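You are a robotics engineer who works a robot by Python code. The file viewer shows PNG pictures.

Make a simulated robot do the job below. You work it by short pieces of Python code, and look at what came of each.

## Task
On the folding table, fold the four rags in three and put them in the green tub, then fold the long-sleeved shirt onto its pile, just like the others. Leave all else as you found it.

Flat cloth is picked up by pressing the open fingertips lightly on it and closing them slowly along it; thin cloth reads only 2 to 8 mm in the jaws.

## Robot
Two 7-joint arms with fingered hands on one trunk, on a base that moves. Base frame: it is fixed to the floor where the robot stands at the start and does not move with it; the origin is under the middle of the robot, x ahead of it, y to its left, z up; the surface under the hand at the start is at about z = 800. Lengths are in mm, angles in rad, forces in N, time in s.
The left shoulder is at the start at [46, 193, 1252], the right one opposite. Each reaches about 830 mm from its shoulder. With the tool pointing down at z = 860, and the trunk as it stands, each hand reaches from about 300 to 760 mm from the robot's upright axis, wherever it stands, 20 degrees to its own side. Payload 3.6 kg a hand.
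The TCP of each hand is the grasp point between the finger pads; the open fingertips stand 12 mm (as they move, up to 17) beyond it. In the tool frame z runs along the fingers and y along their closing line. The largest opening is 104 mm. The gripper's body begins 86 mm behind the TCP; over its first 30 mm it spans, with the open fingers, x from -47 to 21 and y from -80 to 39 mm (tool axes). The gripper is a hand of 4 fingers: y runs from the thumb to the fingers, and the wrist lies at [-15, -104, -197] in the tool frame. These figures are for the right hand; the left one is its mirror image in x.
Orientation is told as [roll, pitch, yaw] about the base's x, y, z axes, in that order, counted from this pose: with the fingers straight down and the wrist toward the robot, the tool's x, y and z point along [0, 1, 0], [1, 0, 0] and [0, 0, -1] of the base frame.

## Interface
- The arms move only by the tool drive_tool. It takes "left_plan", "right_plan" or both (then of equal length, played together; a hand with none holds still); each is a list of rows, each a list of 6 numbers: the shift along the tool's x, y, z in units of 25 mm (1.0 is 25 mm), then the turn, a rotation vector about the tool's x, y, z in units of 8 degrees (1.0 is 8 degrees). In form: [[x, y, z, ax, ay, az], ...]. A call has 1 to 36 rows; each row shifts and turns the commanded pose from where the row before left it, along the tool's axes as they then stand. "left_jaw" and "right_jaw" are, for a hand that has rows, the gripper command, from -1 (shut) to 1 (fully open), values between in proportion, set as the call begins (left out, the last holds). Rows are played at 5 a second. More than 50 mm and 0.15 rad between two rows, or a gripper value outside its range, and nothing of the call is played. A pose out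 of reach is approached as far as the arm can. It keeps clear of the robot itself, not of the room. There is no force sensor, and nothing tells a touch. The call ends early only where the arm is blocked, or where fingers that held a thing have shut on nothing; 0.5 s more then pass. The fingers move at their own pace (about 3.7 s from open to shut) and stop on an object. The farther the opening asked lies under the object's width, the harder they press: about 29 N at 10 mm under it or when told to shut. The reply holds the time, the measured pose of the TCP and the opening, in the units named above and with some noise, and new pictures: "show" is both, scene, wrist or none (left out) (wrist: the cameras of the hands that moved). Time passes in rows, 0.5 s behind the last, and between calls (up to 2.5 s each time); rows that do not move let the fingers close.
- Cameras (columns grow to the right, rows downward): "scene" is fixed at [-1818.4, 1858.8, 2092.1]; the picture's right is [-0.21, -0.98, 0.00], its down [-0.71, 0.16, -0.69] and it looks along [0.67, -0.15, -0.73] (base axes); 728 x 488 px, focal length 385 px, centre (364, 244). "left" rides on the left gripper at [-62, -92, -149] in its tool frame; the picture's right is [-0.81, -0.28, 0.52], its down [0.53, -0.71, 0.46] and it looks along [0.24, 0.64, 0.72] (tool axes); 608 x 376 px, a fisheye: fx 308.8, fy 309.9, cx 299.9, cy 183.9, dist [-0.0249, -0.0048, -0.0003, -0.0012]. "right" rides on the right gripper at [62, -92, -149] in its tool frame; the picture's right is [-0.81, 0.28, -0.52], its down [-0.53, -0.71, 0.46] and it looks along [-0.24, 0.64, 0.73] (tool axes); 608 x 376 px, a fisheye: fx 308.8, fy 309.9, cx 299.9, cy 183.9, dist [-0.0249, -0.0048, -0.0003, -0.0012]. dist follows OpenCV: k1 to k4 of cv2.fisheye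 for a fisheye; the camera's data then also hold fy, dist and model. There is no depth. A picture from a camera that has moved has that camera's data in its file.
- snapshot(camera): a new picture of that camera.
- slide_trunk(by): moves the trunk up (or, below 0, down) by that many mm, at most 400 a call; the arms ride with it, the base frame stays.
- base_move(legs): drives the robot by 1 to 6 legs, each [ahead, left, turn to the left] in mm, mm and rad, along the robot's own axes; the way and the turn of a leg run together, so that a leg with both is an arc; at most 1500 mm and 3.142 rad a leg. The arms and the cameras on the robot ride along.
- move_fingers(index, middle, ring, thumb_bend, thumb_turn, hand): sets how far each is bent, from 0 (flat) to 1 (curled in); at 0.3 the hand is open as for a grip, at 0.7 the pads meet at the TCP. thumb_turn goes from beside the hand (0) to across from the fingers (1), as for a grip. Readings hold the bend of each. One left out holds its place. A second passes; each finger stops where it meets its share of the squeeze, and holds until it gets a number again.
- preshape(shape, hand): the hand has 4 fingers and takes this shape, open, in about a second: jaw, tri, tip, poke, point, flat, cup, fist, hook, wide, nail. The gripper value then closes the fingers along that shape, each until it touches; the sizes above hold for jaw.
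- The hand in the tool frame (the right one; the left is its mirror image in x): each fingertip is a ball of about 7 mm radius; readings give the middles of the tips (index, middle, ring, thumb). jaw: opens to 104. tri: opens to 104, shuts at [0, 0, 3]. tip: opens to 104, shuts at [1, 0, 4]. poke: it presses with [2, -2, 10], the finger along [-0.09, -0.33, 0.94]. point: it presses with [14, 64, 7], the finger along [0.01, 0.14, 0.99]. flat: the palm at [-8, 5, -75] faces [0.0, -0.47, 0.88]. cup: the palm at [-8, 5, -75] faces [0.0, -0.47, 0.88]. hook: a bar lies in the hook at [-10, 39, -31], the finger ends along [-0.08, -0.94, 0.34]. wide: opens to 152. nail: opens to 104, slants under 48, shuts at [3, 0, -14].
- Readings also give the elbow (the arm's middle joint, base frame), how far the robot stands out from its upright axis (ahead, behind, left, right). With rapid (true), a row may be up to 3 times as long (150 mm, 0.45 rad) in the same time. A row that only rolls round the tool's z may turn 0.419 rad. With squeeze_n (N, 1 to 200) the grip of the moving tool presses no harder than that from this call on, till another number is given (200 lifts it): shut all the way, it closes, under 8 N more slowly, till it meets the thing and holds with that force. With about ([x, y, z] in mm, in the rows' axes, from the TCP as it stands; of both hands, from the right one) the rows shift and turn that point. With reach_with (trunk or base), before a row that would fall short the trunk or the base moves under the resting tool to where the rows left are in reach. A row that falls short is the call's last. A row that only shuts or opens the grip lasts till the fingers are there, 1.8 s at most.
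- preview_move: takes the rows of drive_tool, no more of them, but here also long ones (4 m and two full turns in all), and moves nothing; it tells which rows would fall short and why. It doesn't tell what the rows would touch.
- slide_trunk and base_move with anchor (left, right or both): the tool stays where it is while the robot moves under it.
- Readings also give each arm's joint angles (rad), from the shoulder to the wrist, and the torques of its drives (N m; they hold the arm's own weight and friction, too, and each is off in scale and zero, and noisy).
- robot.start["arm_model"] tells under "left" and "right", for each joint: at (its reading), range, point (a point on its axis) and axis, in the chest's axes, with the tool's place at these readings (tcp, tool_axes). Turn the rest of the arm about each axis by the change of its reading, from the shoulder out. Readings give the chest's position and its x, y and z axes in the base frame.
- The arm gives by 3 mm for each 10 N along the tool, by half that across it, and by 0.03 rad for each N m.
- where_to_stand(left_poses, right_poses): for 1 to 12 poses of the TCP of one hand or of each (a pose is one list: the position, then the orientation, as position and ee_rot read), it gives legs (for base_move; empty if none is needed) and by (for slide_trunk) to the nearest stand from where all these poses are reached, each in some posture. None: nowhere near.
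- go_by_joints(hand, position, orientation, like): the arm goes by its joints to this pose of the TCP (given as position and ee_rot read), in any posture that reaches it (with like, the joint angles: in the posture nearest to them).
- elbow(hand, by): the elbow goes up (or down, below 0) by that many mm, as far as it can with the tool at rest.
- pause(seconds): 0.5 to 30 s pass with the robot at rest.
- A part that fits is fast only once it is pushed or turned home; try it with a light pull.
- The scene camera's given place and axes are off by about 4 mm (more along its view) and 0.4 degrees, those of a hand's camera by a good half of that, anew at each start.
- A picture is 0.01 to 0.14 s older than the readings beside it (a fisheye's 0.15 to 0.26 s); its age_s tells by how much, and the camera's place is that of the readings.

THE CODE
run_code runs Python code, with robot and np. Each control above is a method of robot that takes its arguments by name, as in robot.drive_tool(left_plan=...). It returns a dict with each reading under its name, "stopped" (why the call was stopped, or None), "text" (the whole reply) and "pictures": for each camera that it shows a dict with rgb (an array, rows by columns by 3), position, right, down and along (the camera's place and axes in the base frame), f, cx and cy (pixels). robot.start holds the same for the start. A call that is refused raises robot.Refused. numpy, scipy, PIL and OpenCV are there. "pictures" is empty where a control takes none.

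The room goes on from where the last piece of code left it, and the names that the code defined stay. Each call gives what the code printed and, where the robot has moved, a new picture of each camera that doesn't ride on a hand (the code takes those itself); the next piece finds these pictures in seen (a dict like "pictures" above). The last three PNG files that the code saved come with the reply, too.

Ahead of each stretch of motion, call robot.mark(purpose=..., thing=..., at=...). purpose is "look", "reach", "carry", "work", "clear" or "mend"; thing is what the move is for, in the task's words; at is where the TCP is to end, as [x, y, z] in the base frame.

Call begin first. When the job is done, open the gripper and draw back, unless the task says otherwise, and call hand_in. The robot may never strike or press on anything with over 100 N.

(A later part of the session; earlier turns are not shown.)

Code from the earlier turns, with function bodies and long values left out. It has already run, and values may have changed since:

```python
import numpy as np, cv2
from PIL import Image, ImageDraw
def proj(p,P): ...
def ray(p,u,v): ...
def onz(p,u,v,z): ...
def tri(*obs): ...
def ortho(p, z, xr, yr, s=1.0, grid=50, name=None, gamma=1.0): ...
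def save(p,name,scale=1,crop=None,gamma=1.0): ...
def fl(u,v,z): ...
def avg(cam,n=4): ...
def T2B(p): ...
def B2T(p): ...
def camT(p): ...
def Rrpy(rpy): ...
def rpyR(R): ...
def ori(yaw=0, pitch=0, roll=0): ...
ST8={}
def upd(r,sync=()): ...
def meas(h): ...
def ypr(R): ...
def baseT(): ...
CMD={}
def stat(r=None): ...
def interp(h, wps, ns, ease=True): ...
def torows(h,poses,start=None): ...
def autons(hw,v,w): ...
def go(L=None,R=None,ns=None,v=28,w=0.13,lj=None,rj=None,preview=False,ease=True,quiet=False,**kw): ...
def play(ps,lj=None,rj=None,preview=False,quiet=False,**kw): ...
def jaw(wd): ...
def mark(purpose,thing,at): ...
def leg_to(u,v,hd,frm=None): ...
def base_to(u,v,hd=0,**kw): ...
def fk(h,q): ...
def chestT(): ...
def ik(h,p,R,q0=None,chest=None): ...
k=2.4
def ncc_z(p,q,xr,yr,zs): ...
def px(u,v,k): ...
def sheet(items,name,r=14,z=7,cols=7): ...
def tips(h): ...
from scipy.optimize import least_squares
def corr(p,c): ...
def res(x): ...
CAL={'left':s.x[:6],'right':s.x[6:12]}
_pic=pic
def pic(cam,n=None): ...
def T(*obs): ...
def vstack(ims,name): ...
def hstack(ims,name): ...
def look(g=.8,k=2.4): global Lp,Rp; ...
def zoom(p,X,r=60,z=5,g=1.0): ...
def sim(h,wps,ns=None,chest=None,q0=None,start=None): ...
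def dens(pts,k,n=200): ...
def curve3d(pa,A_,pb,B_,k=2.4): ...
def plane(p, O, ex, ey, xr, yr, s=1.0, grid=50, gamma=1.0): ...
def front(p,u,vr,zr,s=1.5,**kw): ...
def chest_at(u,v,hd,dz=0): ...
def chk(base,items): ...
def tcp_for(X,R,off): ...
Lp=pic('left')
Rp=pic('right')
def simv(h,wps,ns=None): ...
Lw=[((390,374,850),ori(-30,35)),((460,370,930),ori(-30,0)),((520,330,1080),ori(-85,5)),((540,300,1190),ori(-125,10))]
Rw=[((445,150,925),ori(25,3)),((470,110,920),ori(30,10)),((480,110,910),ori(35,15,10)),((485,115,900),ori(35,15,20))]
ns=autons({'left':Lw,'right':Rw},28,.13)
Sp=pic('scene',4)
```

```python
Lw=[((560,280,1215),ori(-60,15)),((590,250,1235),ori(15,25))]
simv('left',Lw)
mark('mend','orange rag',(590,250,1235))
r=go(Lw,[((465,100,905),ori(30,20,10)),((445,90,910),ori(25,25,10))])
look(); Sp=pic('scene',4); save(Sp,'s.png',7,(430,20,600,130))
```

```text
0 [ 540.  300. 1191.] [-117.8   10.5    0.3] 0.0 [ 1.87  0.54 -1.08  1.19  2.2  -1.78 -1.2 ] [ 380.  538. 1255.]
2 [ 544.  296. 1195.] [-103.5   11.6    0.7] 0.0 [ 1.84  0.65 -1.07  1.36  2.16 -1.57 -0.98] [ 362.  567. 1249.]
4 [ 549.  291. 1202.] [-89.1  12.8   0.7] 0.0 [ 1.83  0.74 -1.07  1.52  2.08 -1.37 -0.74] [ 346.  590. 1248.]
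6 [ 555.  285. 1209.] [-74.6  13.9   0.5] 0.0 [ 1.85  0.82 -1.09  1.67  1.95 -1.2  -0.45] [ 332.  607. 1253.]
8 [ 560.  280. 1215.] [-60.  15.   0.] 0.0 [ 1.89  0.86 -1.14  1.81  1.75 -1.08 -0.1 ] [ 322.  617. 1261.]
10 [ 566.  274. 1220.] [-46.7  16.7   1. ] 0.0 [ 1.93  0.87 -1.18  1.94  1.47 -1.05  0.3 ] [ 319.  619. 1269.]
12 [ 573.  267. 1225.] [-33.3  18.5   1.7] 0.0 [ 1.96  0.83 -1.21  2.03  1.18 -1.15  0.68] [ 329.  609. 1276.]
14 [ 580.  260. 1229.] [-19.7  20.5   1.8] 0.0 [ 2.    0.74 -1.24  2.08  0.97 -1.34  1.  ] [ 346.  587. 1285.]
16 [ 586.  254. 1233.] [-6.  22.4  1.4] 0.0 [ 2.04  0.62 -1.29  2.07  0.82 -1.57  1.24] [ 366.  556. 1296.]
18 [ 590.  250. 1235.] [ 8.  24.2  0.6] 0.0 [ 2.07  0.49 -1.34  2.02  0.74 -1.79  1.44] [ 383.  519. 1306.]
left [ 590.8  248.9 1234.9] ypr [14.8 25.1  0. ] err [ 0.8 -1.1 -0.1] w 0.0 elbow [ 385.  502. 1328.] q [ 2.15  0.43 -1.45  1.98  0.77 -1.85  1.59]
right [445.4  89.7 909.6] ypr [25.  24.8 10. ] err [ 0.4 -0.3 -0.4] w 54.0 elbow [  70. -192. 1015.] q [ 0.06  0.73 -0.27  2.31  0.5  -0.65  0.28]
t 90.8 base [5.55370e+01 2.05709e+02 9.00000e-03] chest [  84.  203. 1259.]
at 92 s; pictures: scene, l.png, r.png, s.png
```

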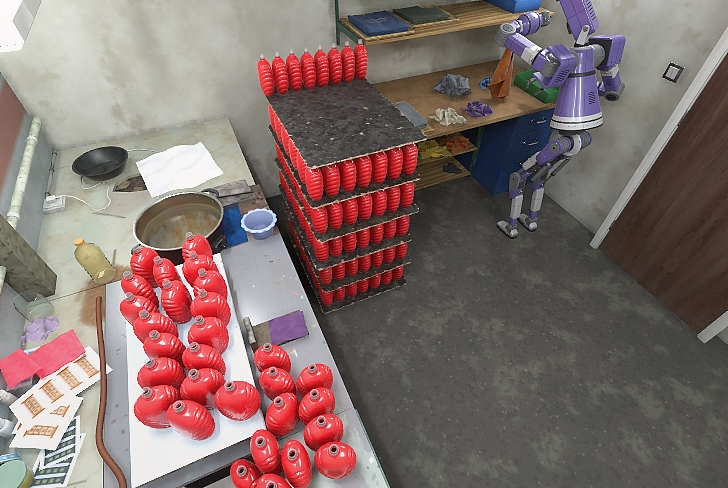

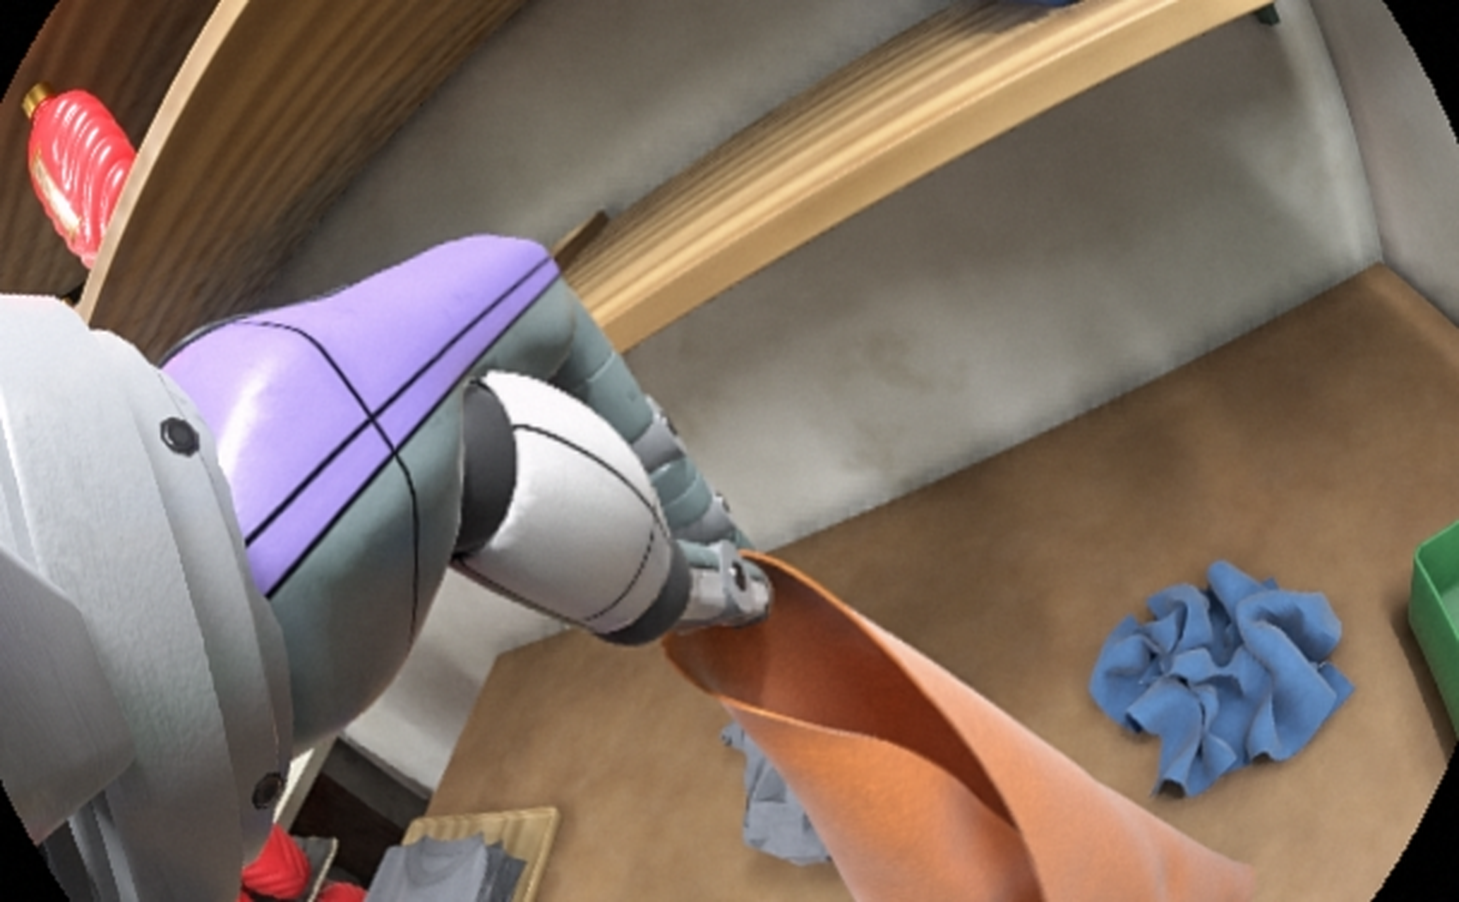

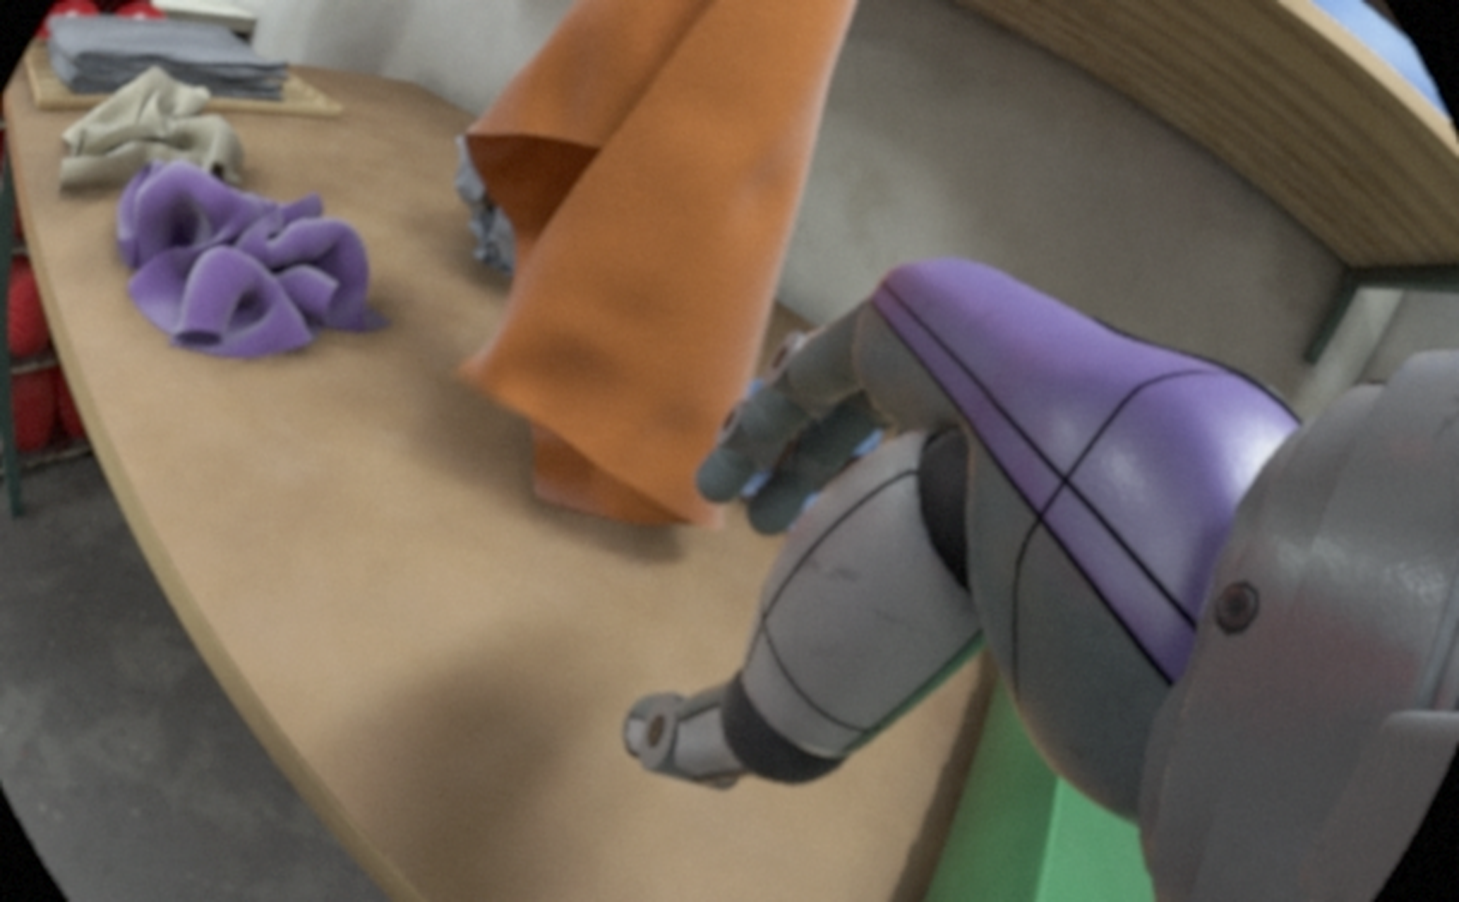

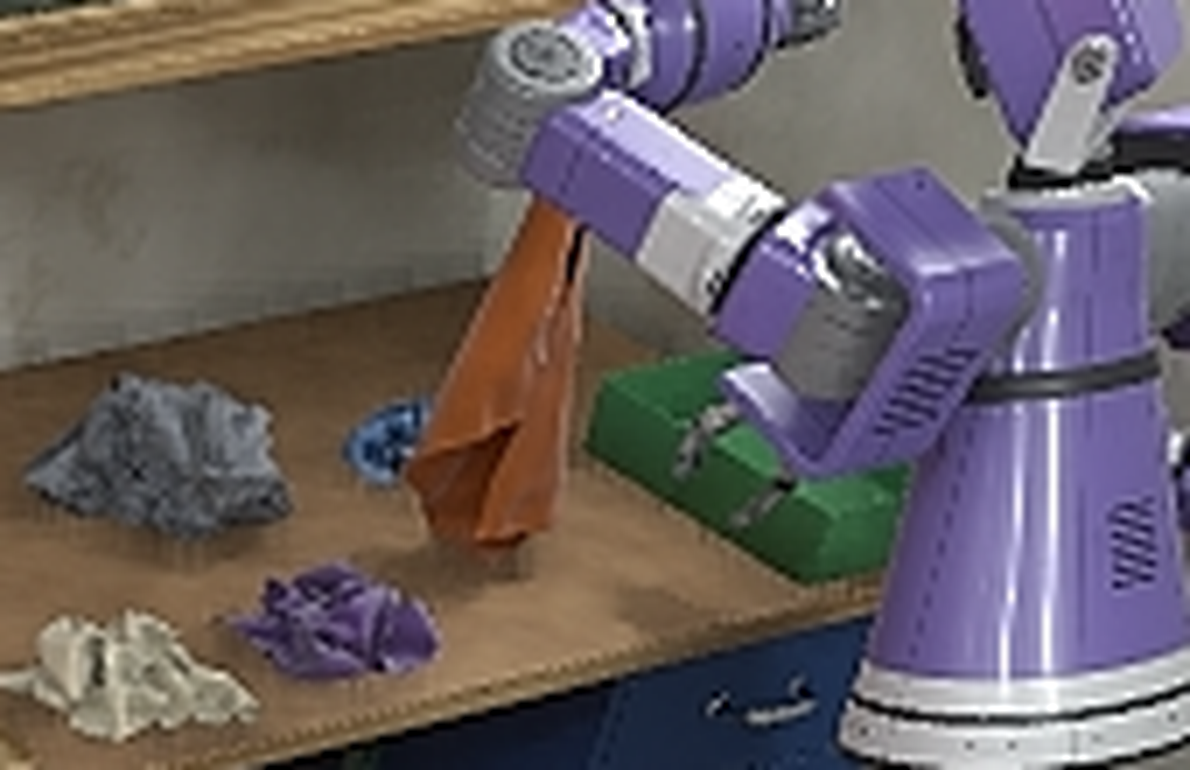

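```python
Sraw=_pic('scene',4)
def sp(u,v,k=7,o=(430,20)): return px(u,v,k)+o
pts=[((590,75,1142),sp(706,187)),((415,-47,801),sp(803,583)),((752,-47,801),sp(588,440)),((750,-42,885),sp(604,378)),((748.7,339.5,808),sp(291,500)),((1193,-300,801),sp(562,215))]
for X,uv in pts: print((proj(Sraw,np.array(X,float))-uv).round(1))
s=least_squares(lambda c: np.r_[np.concatenate([proj(corr(Sraw,c),np.array(X,float))-uv for X,uv in pts[:5]]),c[:3]/5,c[3:]/.5],np.zeros(6),loss='soft_l1'); print(s.x.round(2),s.fun.round(1))
CAL['scene']=s.x; Sp=pic('scene',4)
print('C',tri((Rp,*px(460,372,k)),(Sp,*sp(478,541))))
print('left fold',tri((Rp,*px(467,133,k)),(Sp,*sp(407,468))))
print('D-ish',tri((Rp,*px(600,150,k)),(Sp,*sp(520,422))))
print('bottom right',tri((Rp,*px(718,522,k)),(Sp,*sp(553,530)),(Lp,*px(1255,870,k))))
print('bottom left',tri((Rp,*px(535,495,k)),(Sp,*sp(445,540))))
save(Lp,'l.png',8,(140,320,250,376))
```

```text
[ 4.2 -0.1]
[5.4 0.7]
[4.8 1.7]
[ 5.5 -0.5]
[5.1 1.7]
[-1.4  7.4]
[ 0.44  0.26 -0.22 -0.18  0.66 -0.02] [-0.8 -0.6  0.1  0.1 -0.1  1.   0.5 -1.1  0.4  0.8  0.1  0.1 -0.  -0.4
  1.3 -0. ]
C (array([545.8, 270. , 844.6]), [2.6, 2.6])
left fold (array([575.7, 359.2, 931. ]), [5.9, 5.9])
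D-ish (array([553.7, 252.2, 964. ]), [3.8, 3.8])
bottom right (array([605.1, 134.5, 821.9]), [9.8, 17.2, 8.8])
bottom left (array([613. , 237. , 789.9]), [21.1, 21.1])
at 94 s; pictures: l.png
```

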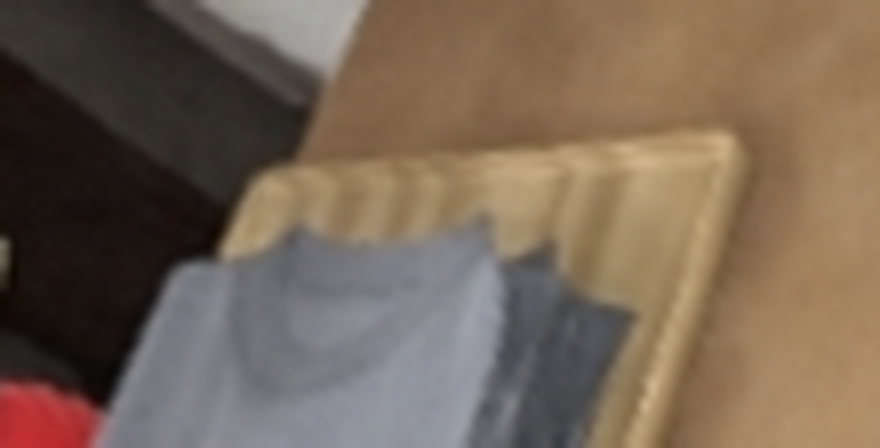

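```python
Cc=np.array([546,270,845.])
for yaw,roll in ((50,-40),(60,-45),(40,-35)):
    RC=ori(yaw,0,roll); pin=Cc+[5,-13,10]
    Rw=[((430,200,900),ori(40,5,-15)),(pin-RC[:,2]*55+[0,15,0],RC),(pin,RC)]
    sim('right',Rw); print(RC.round(2).T)
```

```text
right maxerr 0.0 q [ 0.77  0.1  -1.02  1.67 -0.3  -1.24 -0.  ] elbow [249.   5. 974.] v range -183.0 37.0 zmin 951.0 wrist [438. 258. 982.]
[[-0.59  0.49 -0.64]
 [ 0.64  0.77 -0.  ]
 [ 0.49 -0.41 -0.77]]
right maxerr 0.0 q [ 0.77  0.19 -1.06  1.72 -0.26 -1.11 -0.1 ] elbow [248. -21. 975.] v range -183.0 6.0 zmin 952.0 wrist [431. 244. 974.]
[[-0.61  0.35 -0.71]
 [ 0.5   0.87  0.  ]
 [ 0.61 -0.35 -0.71]]
right maxerr 0.0 q [ 0.77  0.02 -0.96  1.62 -0.33 -1.34  0.11] elbow [250.  29. 975.] v range -183.0 63.0 zmin 951.0 wrist [448. 269. 989.]
[[-0.53  0.63 -0.57]
 [ 0.77  0.64  0.  ]
 [ 0.37 -0.44 -0.82]]
at 94 s; pictures: none, as the robot has not moved
```

```python
RC=ori(50,0,-45); pin=Cc+[5,-13,8]
Rw=[((430,200,905),ori(40,5,-20)),((470,290,895),RC),(pin-RC[:,2]*42+[0,14,0],RC)]
mark('reach','orange rag',pin)
r=go(None,Rw,rj=jaw(50))
look(); Sp=pic('scene',4); save(Sp,'s.png',7,(430,20,600,130))
```

```text
left [ 590.8  249.2 1234.7] ypr [15.1 25.1  0.1] err [ 0.8 -0.8 -0.3] w 0.0 elbow [ 386.  501. 1328.] q [ 2.15  0.43 -1.45  1.97  0.77 -1.85  1.59]
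right [528.4 289.4 882.2] ypr [ 49.8  -0.  -44.8] err [ 0.1 -0.7 -0.5] w 50.0 elbow [241.  38. 971.] q [ 0.74  0.   -1.07  1.7  -0.44 -1.35 -0.02]
t 97.1 base [5.54590e+01 2.05826e+02 9.00000e-03] chest [  84.  203. 1259.]
at 97 s; pictures: scene, l.png, r.png, s.png
```

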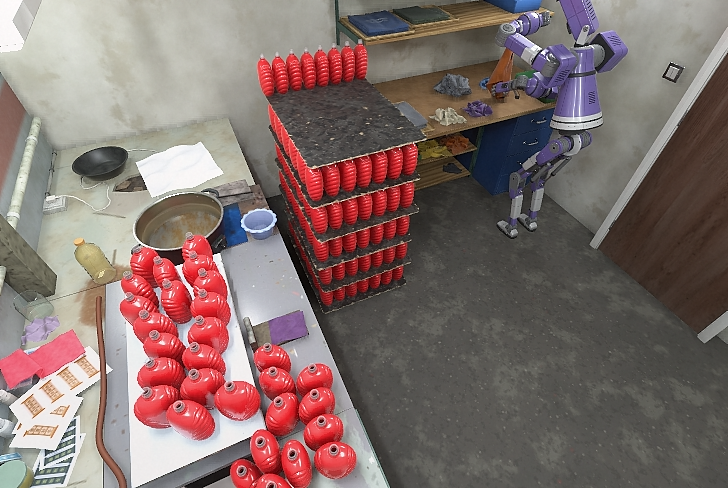

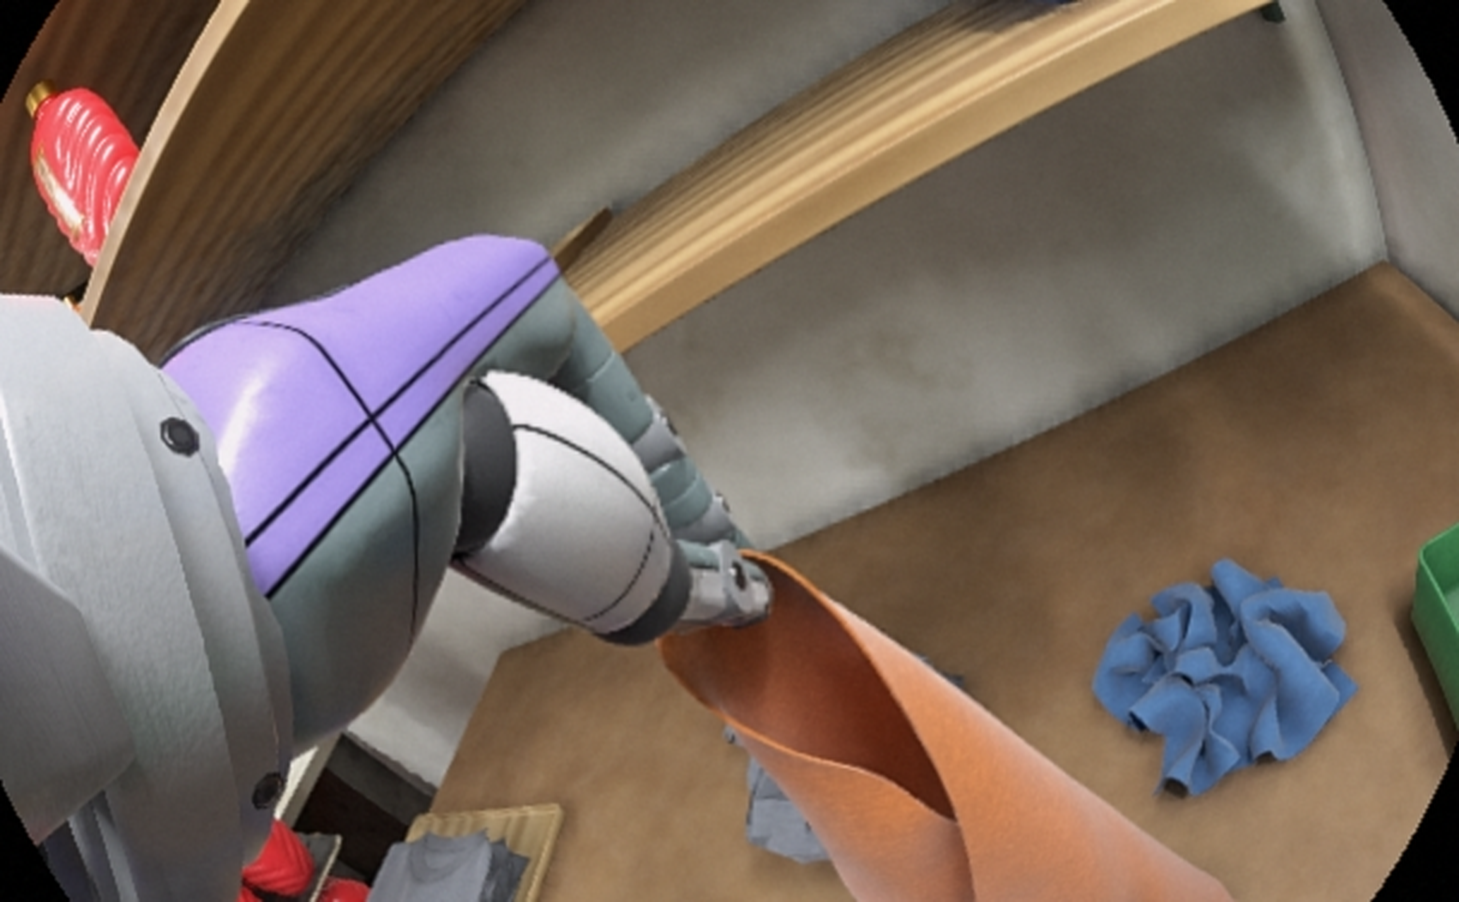

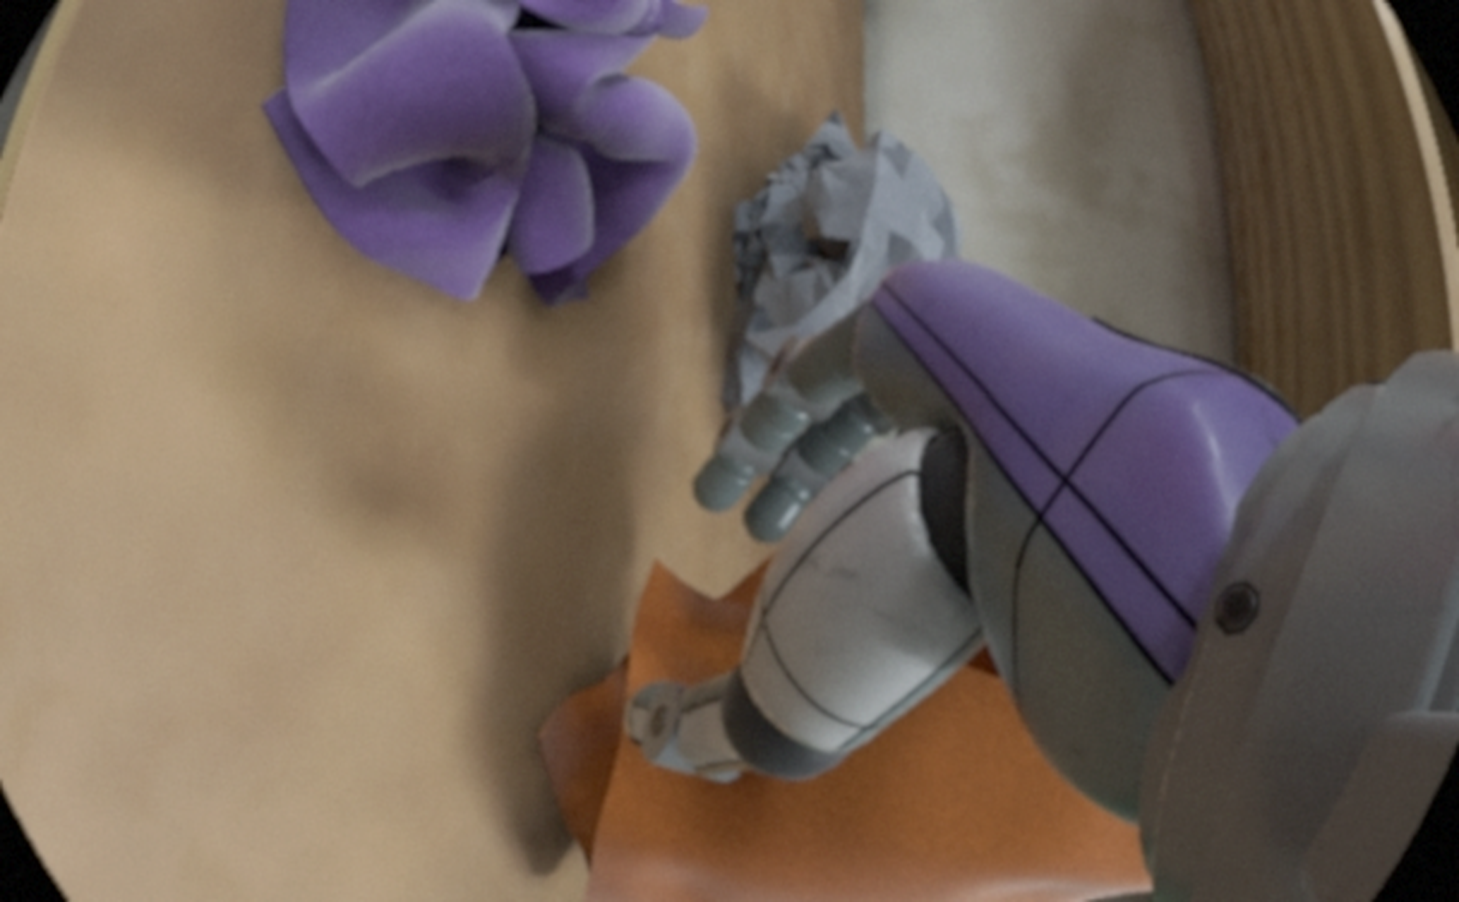

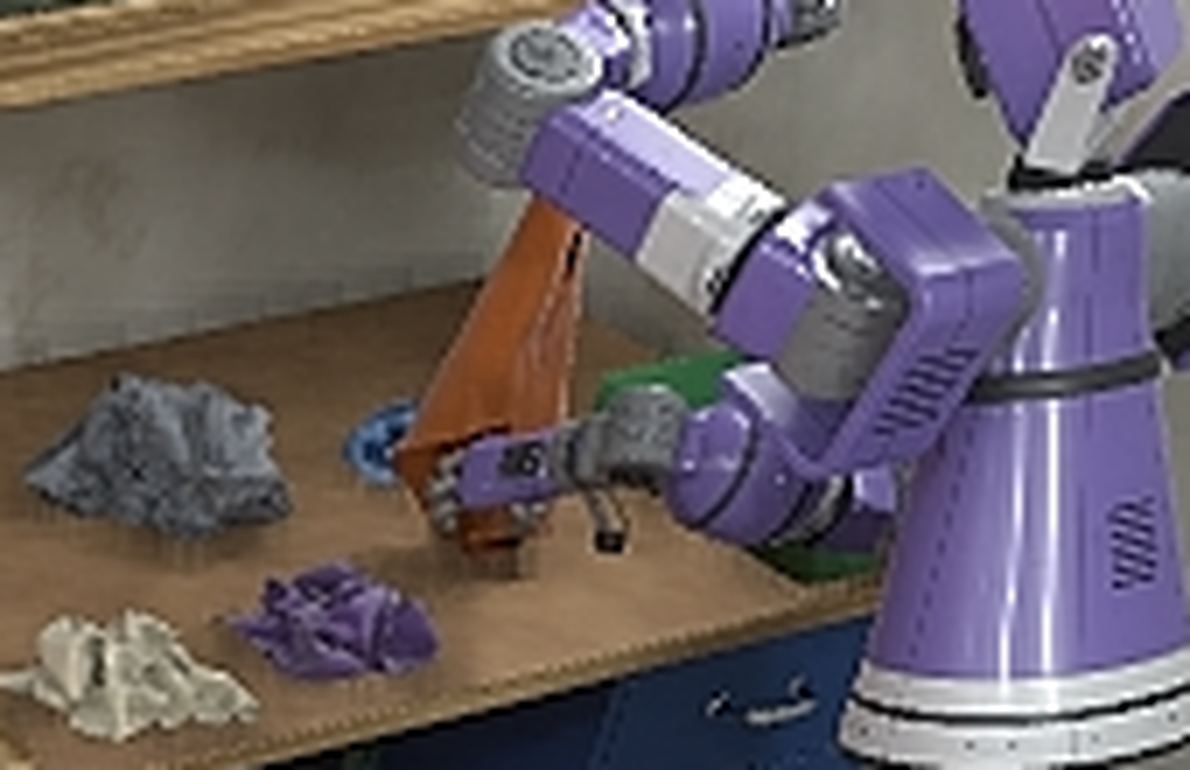

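```python
d=ray(Rp,*px(657,561,k)); o=Rp['position']
for z in (855,845,835): print(onz(Rp,*px(657,561,k),z).round())
print(proj(Rp,Cc)*2.4)
Rq=pic('right'); hstack([zoom(Rp,Cc,r=80,z=4),zoom(Rq,Cc,r=80,z=4)],'a.png')
```

```text
[560. 291. 855.]
[583. 288. 845.]
[605. 285. 835.]
[600.05468189 632.42223643]
at 97 s; pictures: a.png
```

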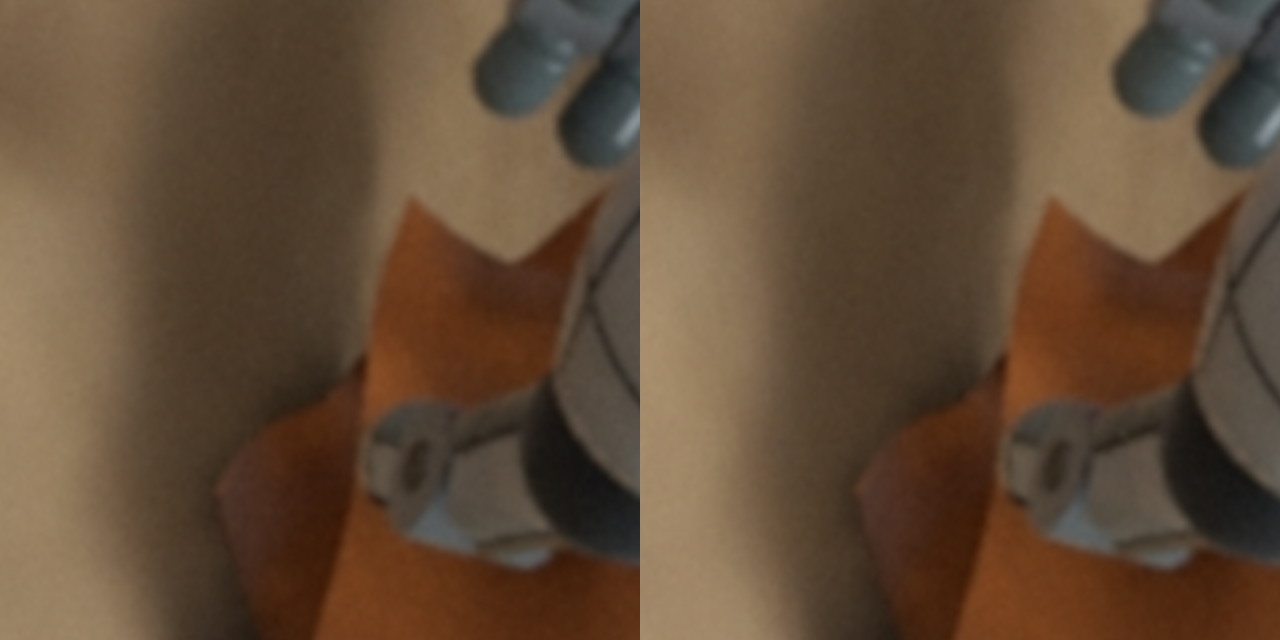

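```python
Sp=pic('scene',8)
I=zoom(Sp,np.array([565,290,852.]),r=20,z=20); D=ImageDraw.Draw(I); c=proj(Sp,np.array([565,290,852.]))
for z in (865,860,855,850,845,840):
    X=onz(Rp,*px(657,561,k),z); q=(proj(Sp,X)-c)*20+400; D.ellipse([q[0]-3,q[1]-3,q[0]+3,q[1]+3],fill='cyan'); D.text((q[0]+5,q[1]),str(z),fill='white'); print(X.round())
for t in tips('right'):
    q=(proj(Sp,t)-c)*20+400; D.ellipse([q[0]-3,q[1]-3,q[0]+3,q[1]+3],fill='yellow')
I.save('a.png')
```

```text
[538. 294. 865.]
[549. 293. 860.]
[560. 291. 855.]
[572. 290. 850.]
[583. 288. 845.]
[594. 287. 840.]
at 97 s; pictures: a.png
```

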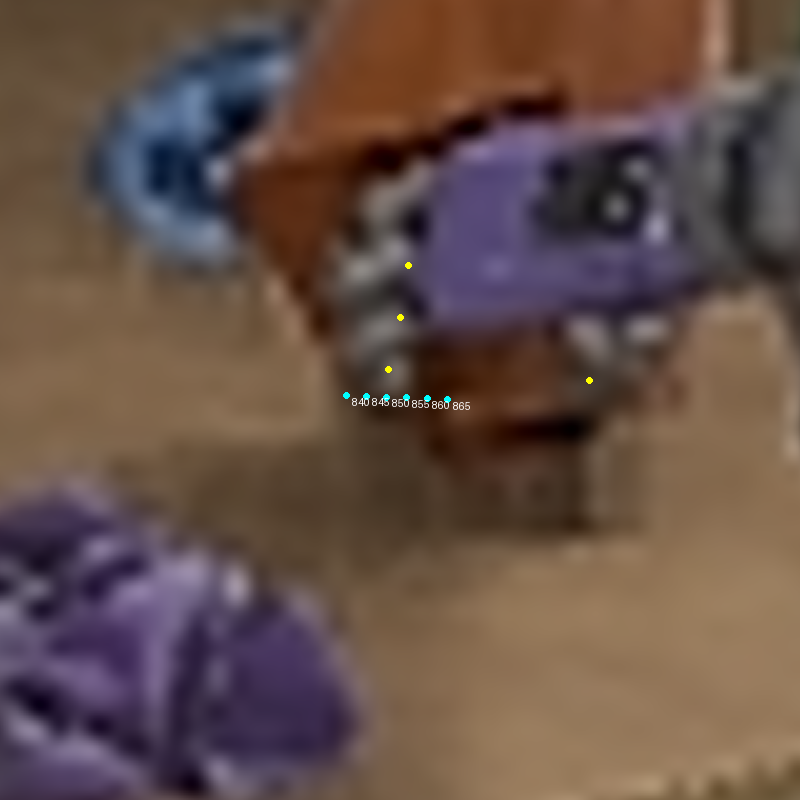

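```python
Rprev=Rp
mark('reach','orange rag',(560,278,862))
r=go(None,[((560,278,862),)],ns=[3],rj=jaw(40))
Rp=pic('right'); zoom(Rp,CMD['right'][0],r=90,z=4.5).save('a.png')
```

```text
left [ 590.8  249.2 1234.8] ypr [15.1 25.1  0.1] err [ 0.8 -0.8 -0.2] w 0.0 elbow [ 386.  502. 1328.] q [ 2.15  0.43 -1.45  1.97  0.77 -1.85  1.59]
right [559.9 277.5 861.2] ypr [ 49.8  -0.  -44.8] err [-0.1 -0.5 -0.8] w 36.7 elbow [251.  31. 976.] q [ 0.78  0.02 -1.03  1.58 -0.41 -1.23 -0.  ]
t 98.0 base [5.54590e+01 2.05826e+02 9.00000e-03] chest [  84.  203. 1259.]
at 98 s; pictures: scene, a.png
```

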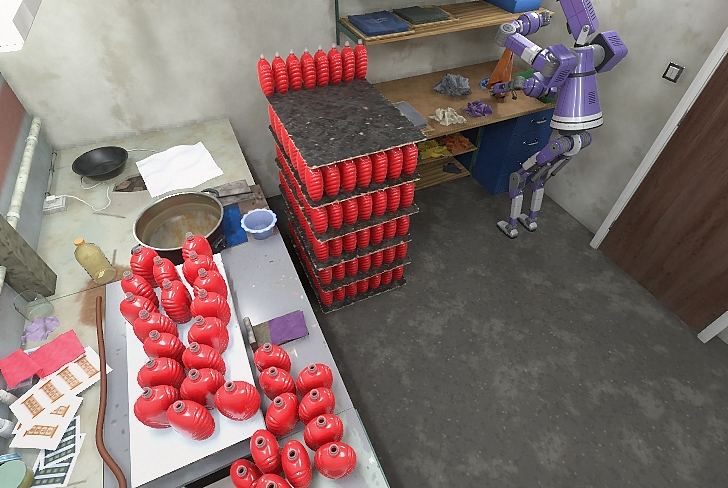

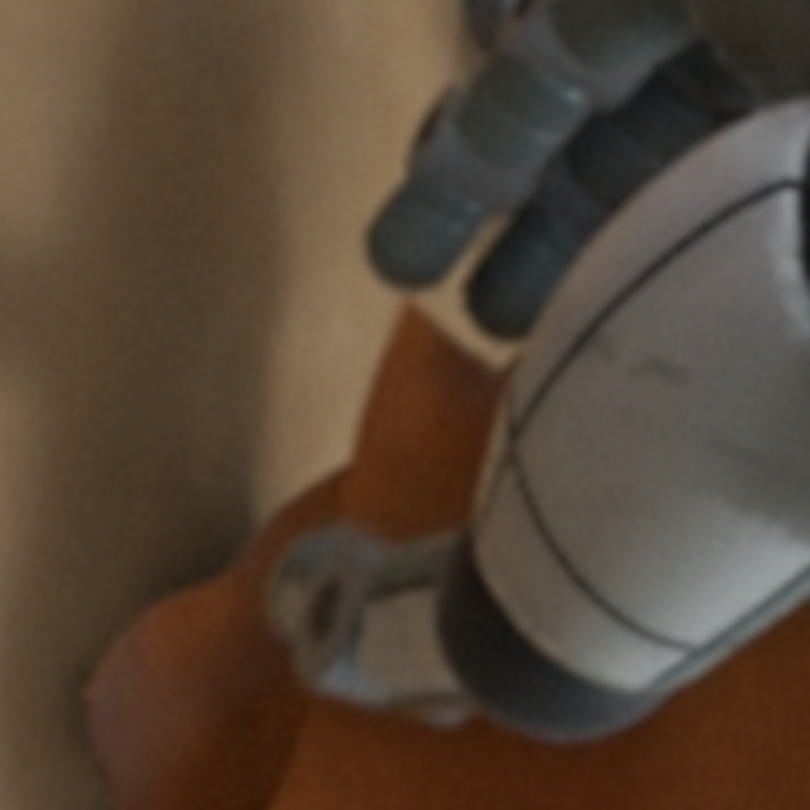

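```python
def zp(p,X,u,v,r,z): return proj(p,np.array(X,float))+(np.array([u,v])-r*z+.5)/z
uv=zp(Rp,CMD['right'][0],411,299,90,4.5)
X,e=tri((Rp,*uv),(Rprev,*px(657,560,k))); print(X,e); p,R=meas('right'); print(R.T@(X-p))
I=zoom(pic('scene',8),np.array([565,290,852.]),r=20,z=20); I.save('a.png')
```

```text
[498.  298.5 883.6] [1.6, 1.6]
[ 27.40807614 -23.92773211 -58.79371395]
at 100 s; pictures: a.png
```

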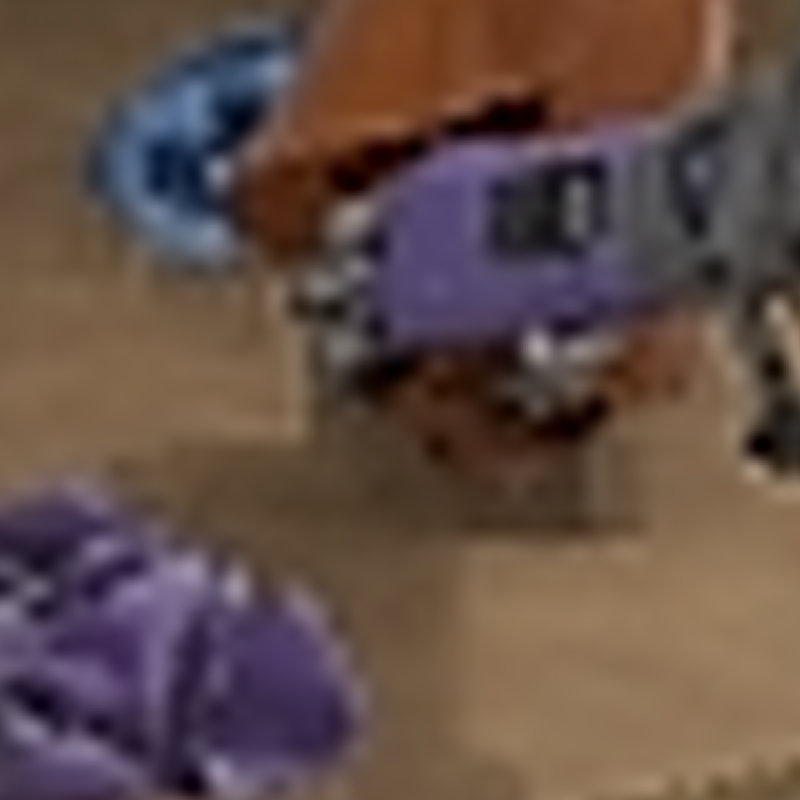

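```python
r=go(None,[((563,277,860),),((563,277,860),)],ns=[2,6],rj=-1,squeeze_n=15)
print(ST8['right_fingertips'])
Rp=pic('right'); zoom(Rp,CMD['right'][0],r=90,z=4.5).save('a.png')
```

```text
left [ 590.8  249.2 1234.7] ypr [15.1 25.1  0.1] err [ 0.8 -0.8 -0.3] w 0.0 elbow [ 386.  502. 1328.] q [ 2.15  0.43 -1.45  1.97  0.77 -1.85  1.59]
right [562.6 276.6 859.6] ypr [ 49.9  -0.  -44.8] err [-0.4 -0.4 -0.4] w 0.0 elbow [252.  31. 976.] q [ 0.78  0.02 -1.03  1.57 -0.41 -1.22 -0.  ]
t 101.6 base [5.54590e+01 2.05826e+02 9.00000e-03] chest [  84.  203. 1259.]
[[5.2, 3.0, 3.7], [-10.9, 1.1, 4.9], [-27.8, -0.5, -0.2], [-0.1, -11.5, 4.0]]
at 102 s; pictures: scene, a.png
```

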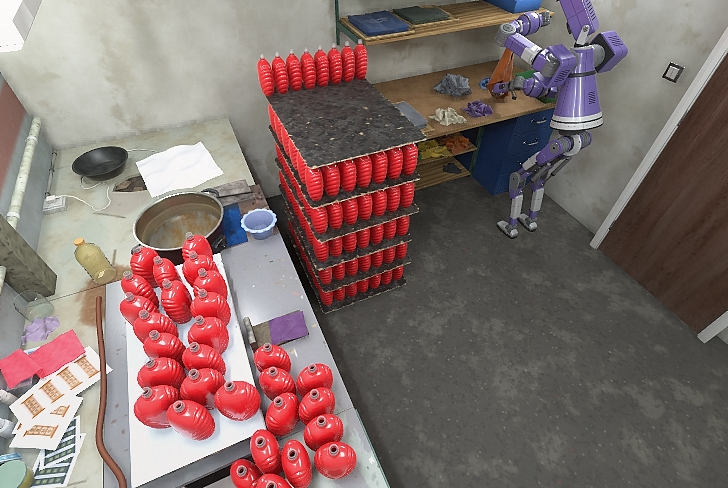

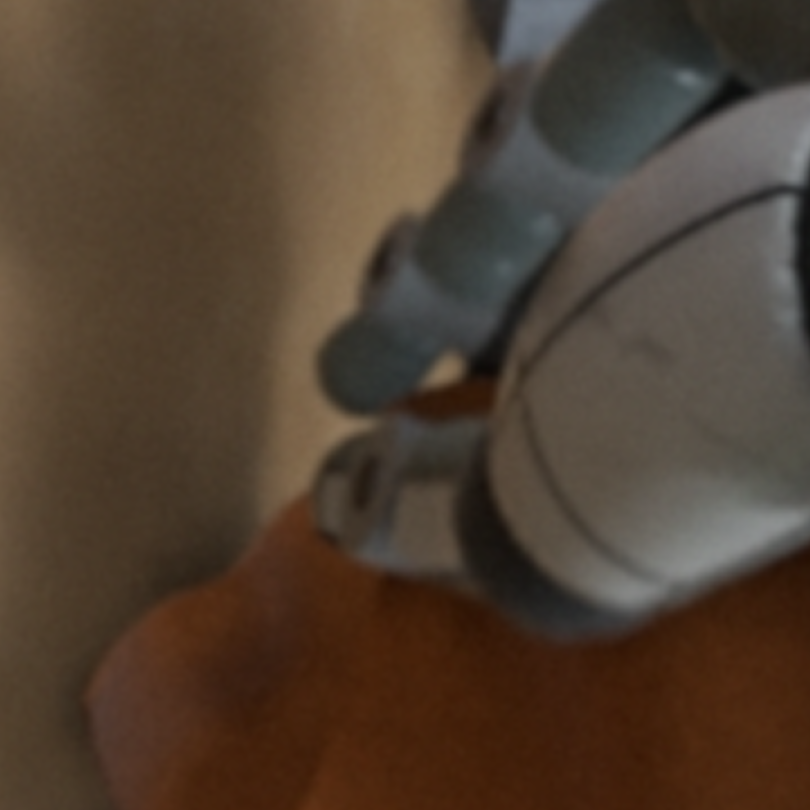

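```python
look(); Sp=pic('scene',6); zoom(Sp,np.array([565,290,900.]),r=30,z=14).save('s.png')
```

```text
at 105 s; pictures: l.png, r.png, s.png
```

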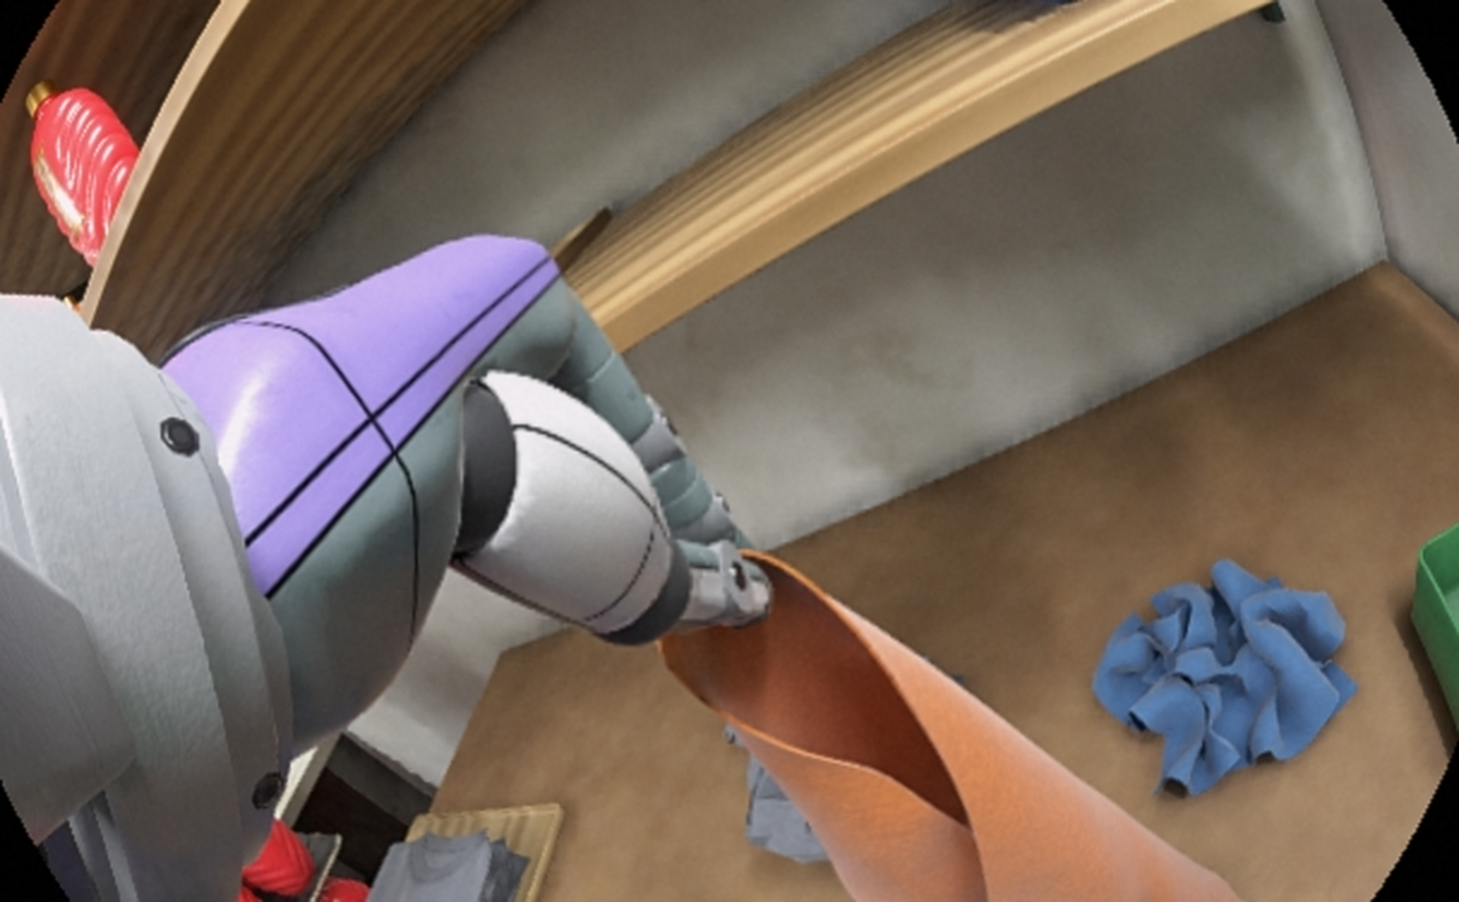

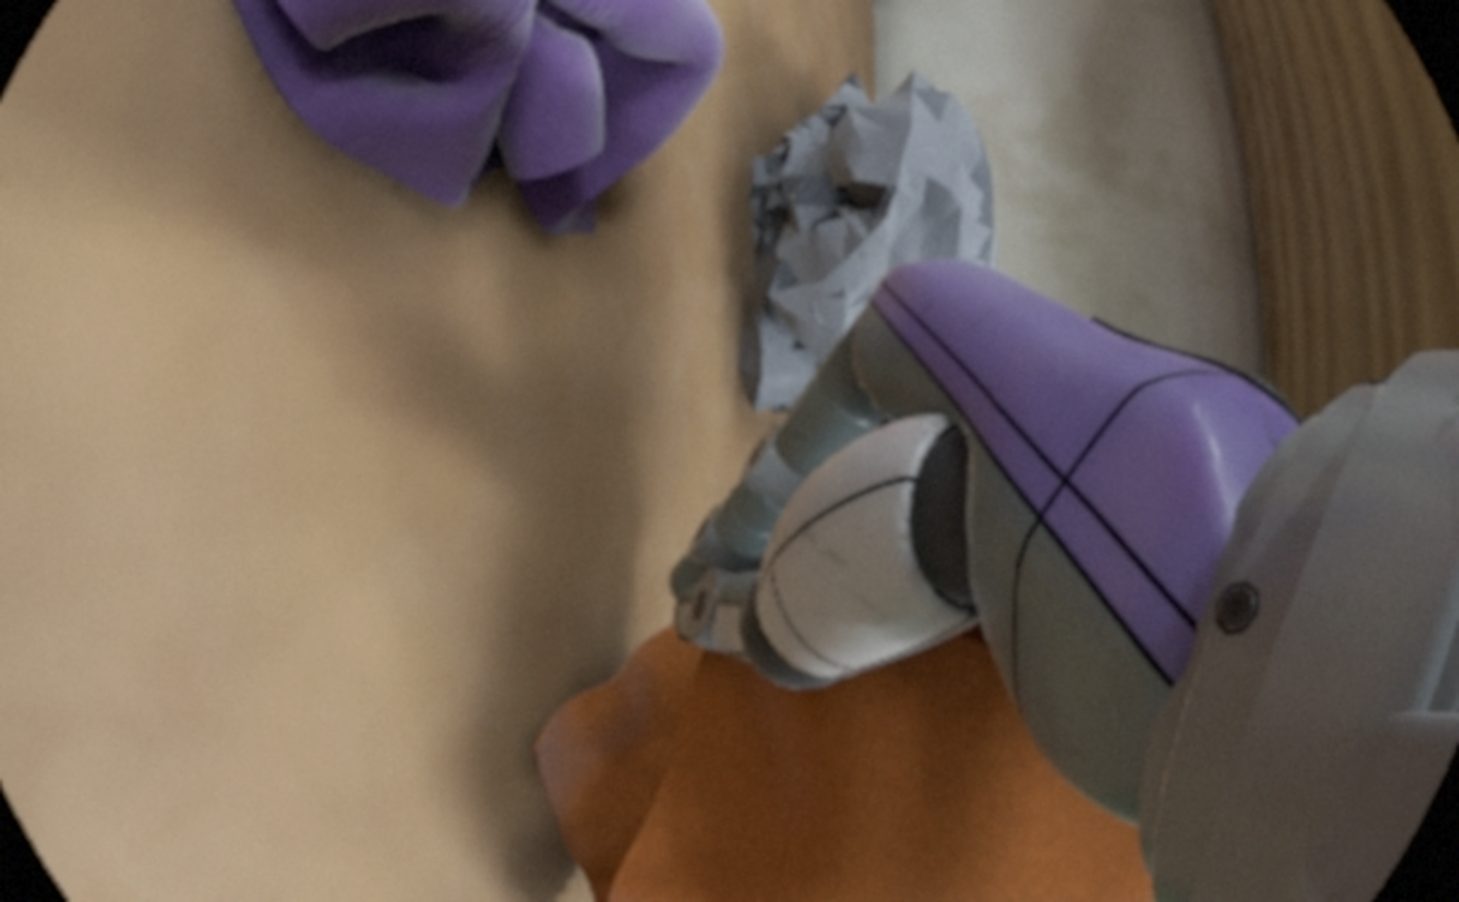

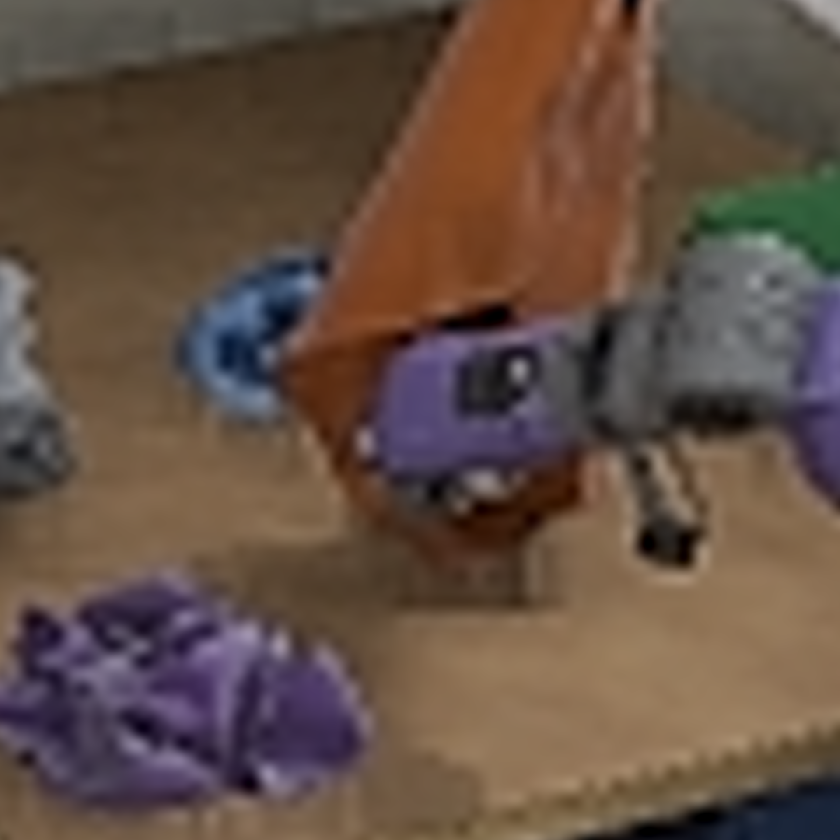

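```python
mark('work','orange rag',(490,190,900))
r=go([((590,290,1200),ori(0,25))],[((500,215,895),ori(35,0,-15))],ns=[5])
look()
```

```text
left [ 590.9  290.1 1199.8] ypr [-0.1 25.1  0.4] err [ 0.9  0.1 -0.2] w 0.0 elbow [ 348.  583. 1293.] q [ 2.06  0.73 -1.45  2.16  0.72 -1.52  1.4 ]
right [499.7 214.9 894.5] ypr [ 35.    0.1 -15.1] err [-0.3 -0.1 -0.5] w 0.0 elbow [239. -30. 971.] q [ 0.72  0.2  -0.82  2.    0.04 -1.53  0.2 ]
t 106.1 base [5.54590e+01 2.05826e+02 9.00000e-03] chest [  84.  203. 1258.]
at 106 s; pictures: scene, l.png, r.png
```

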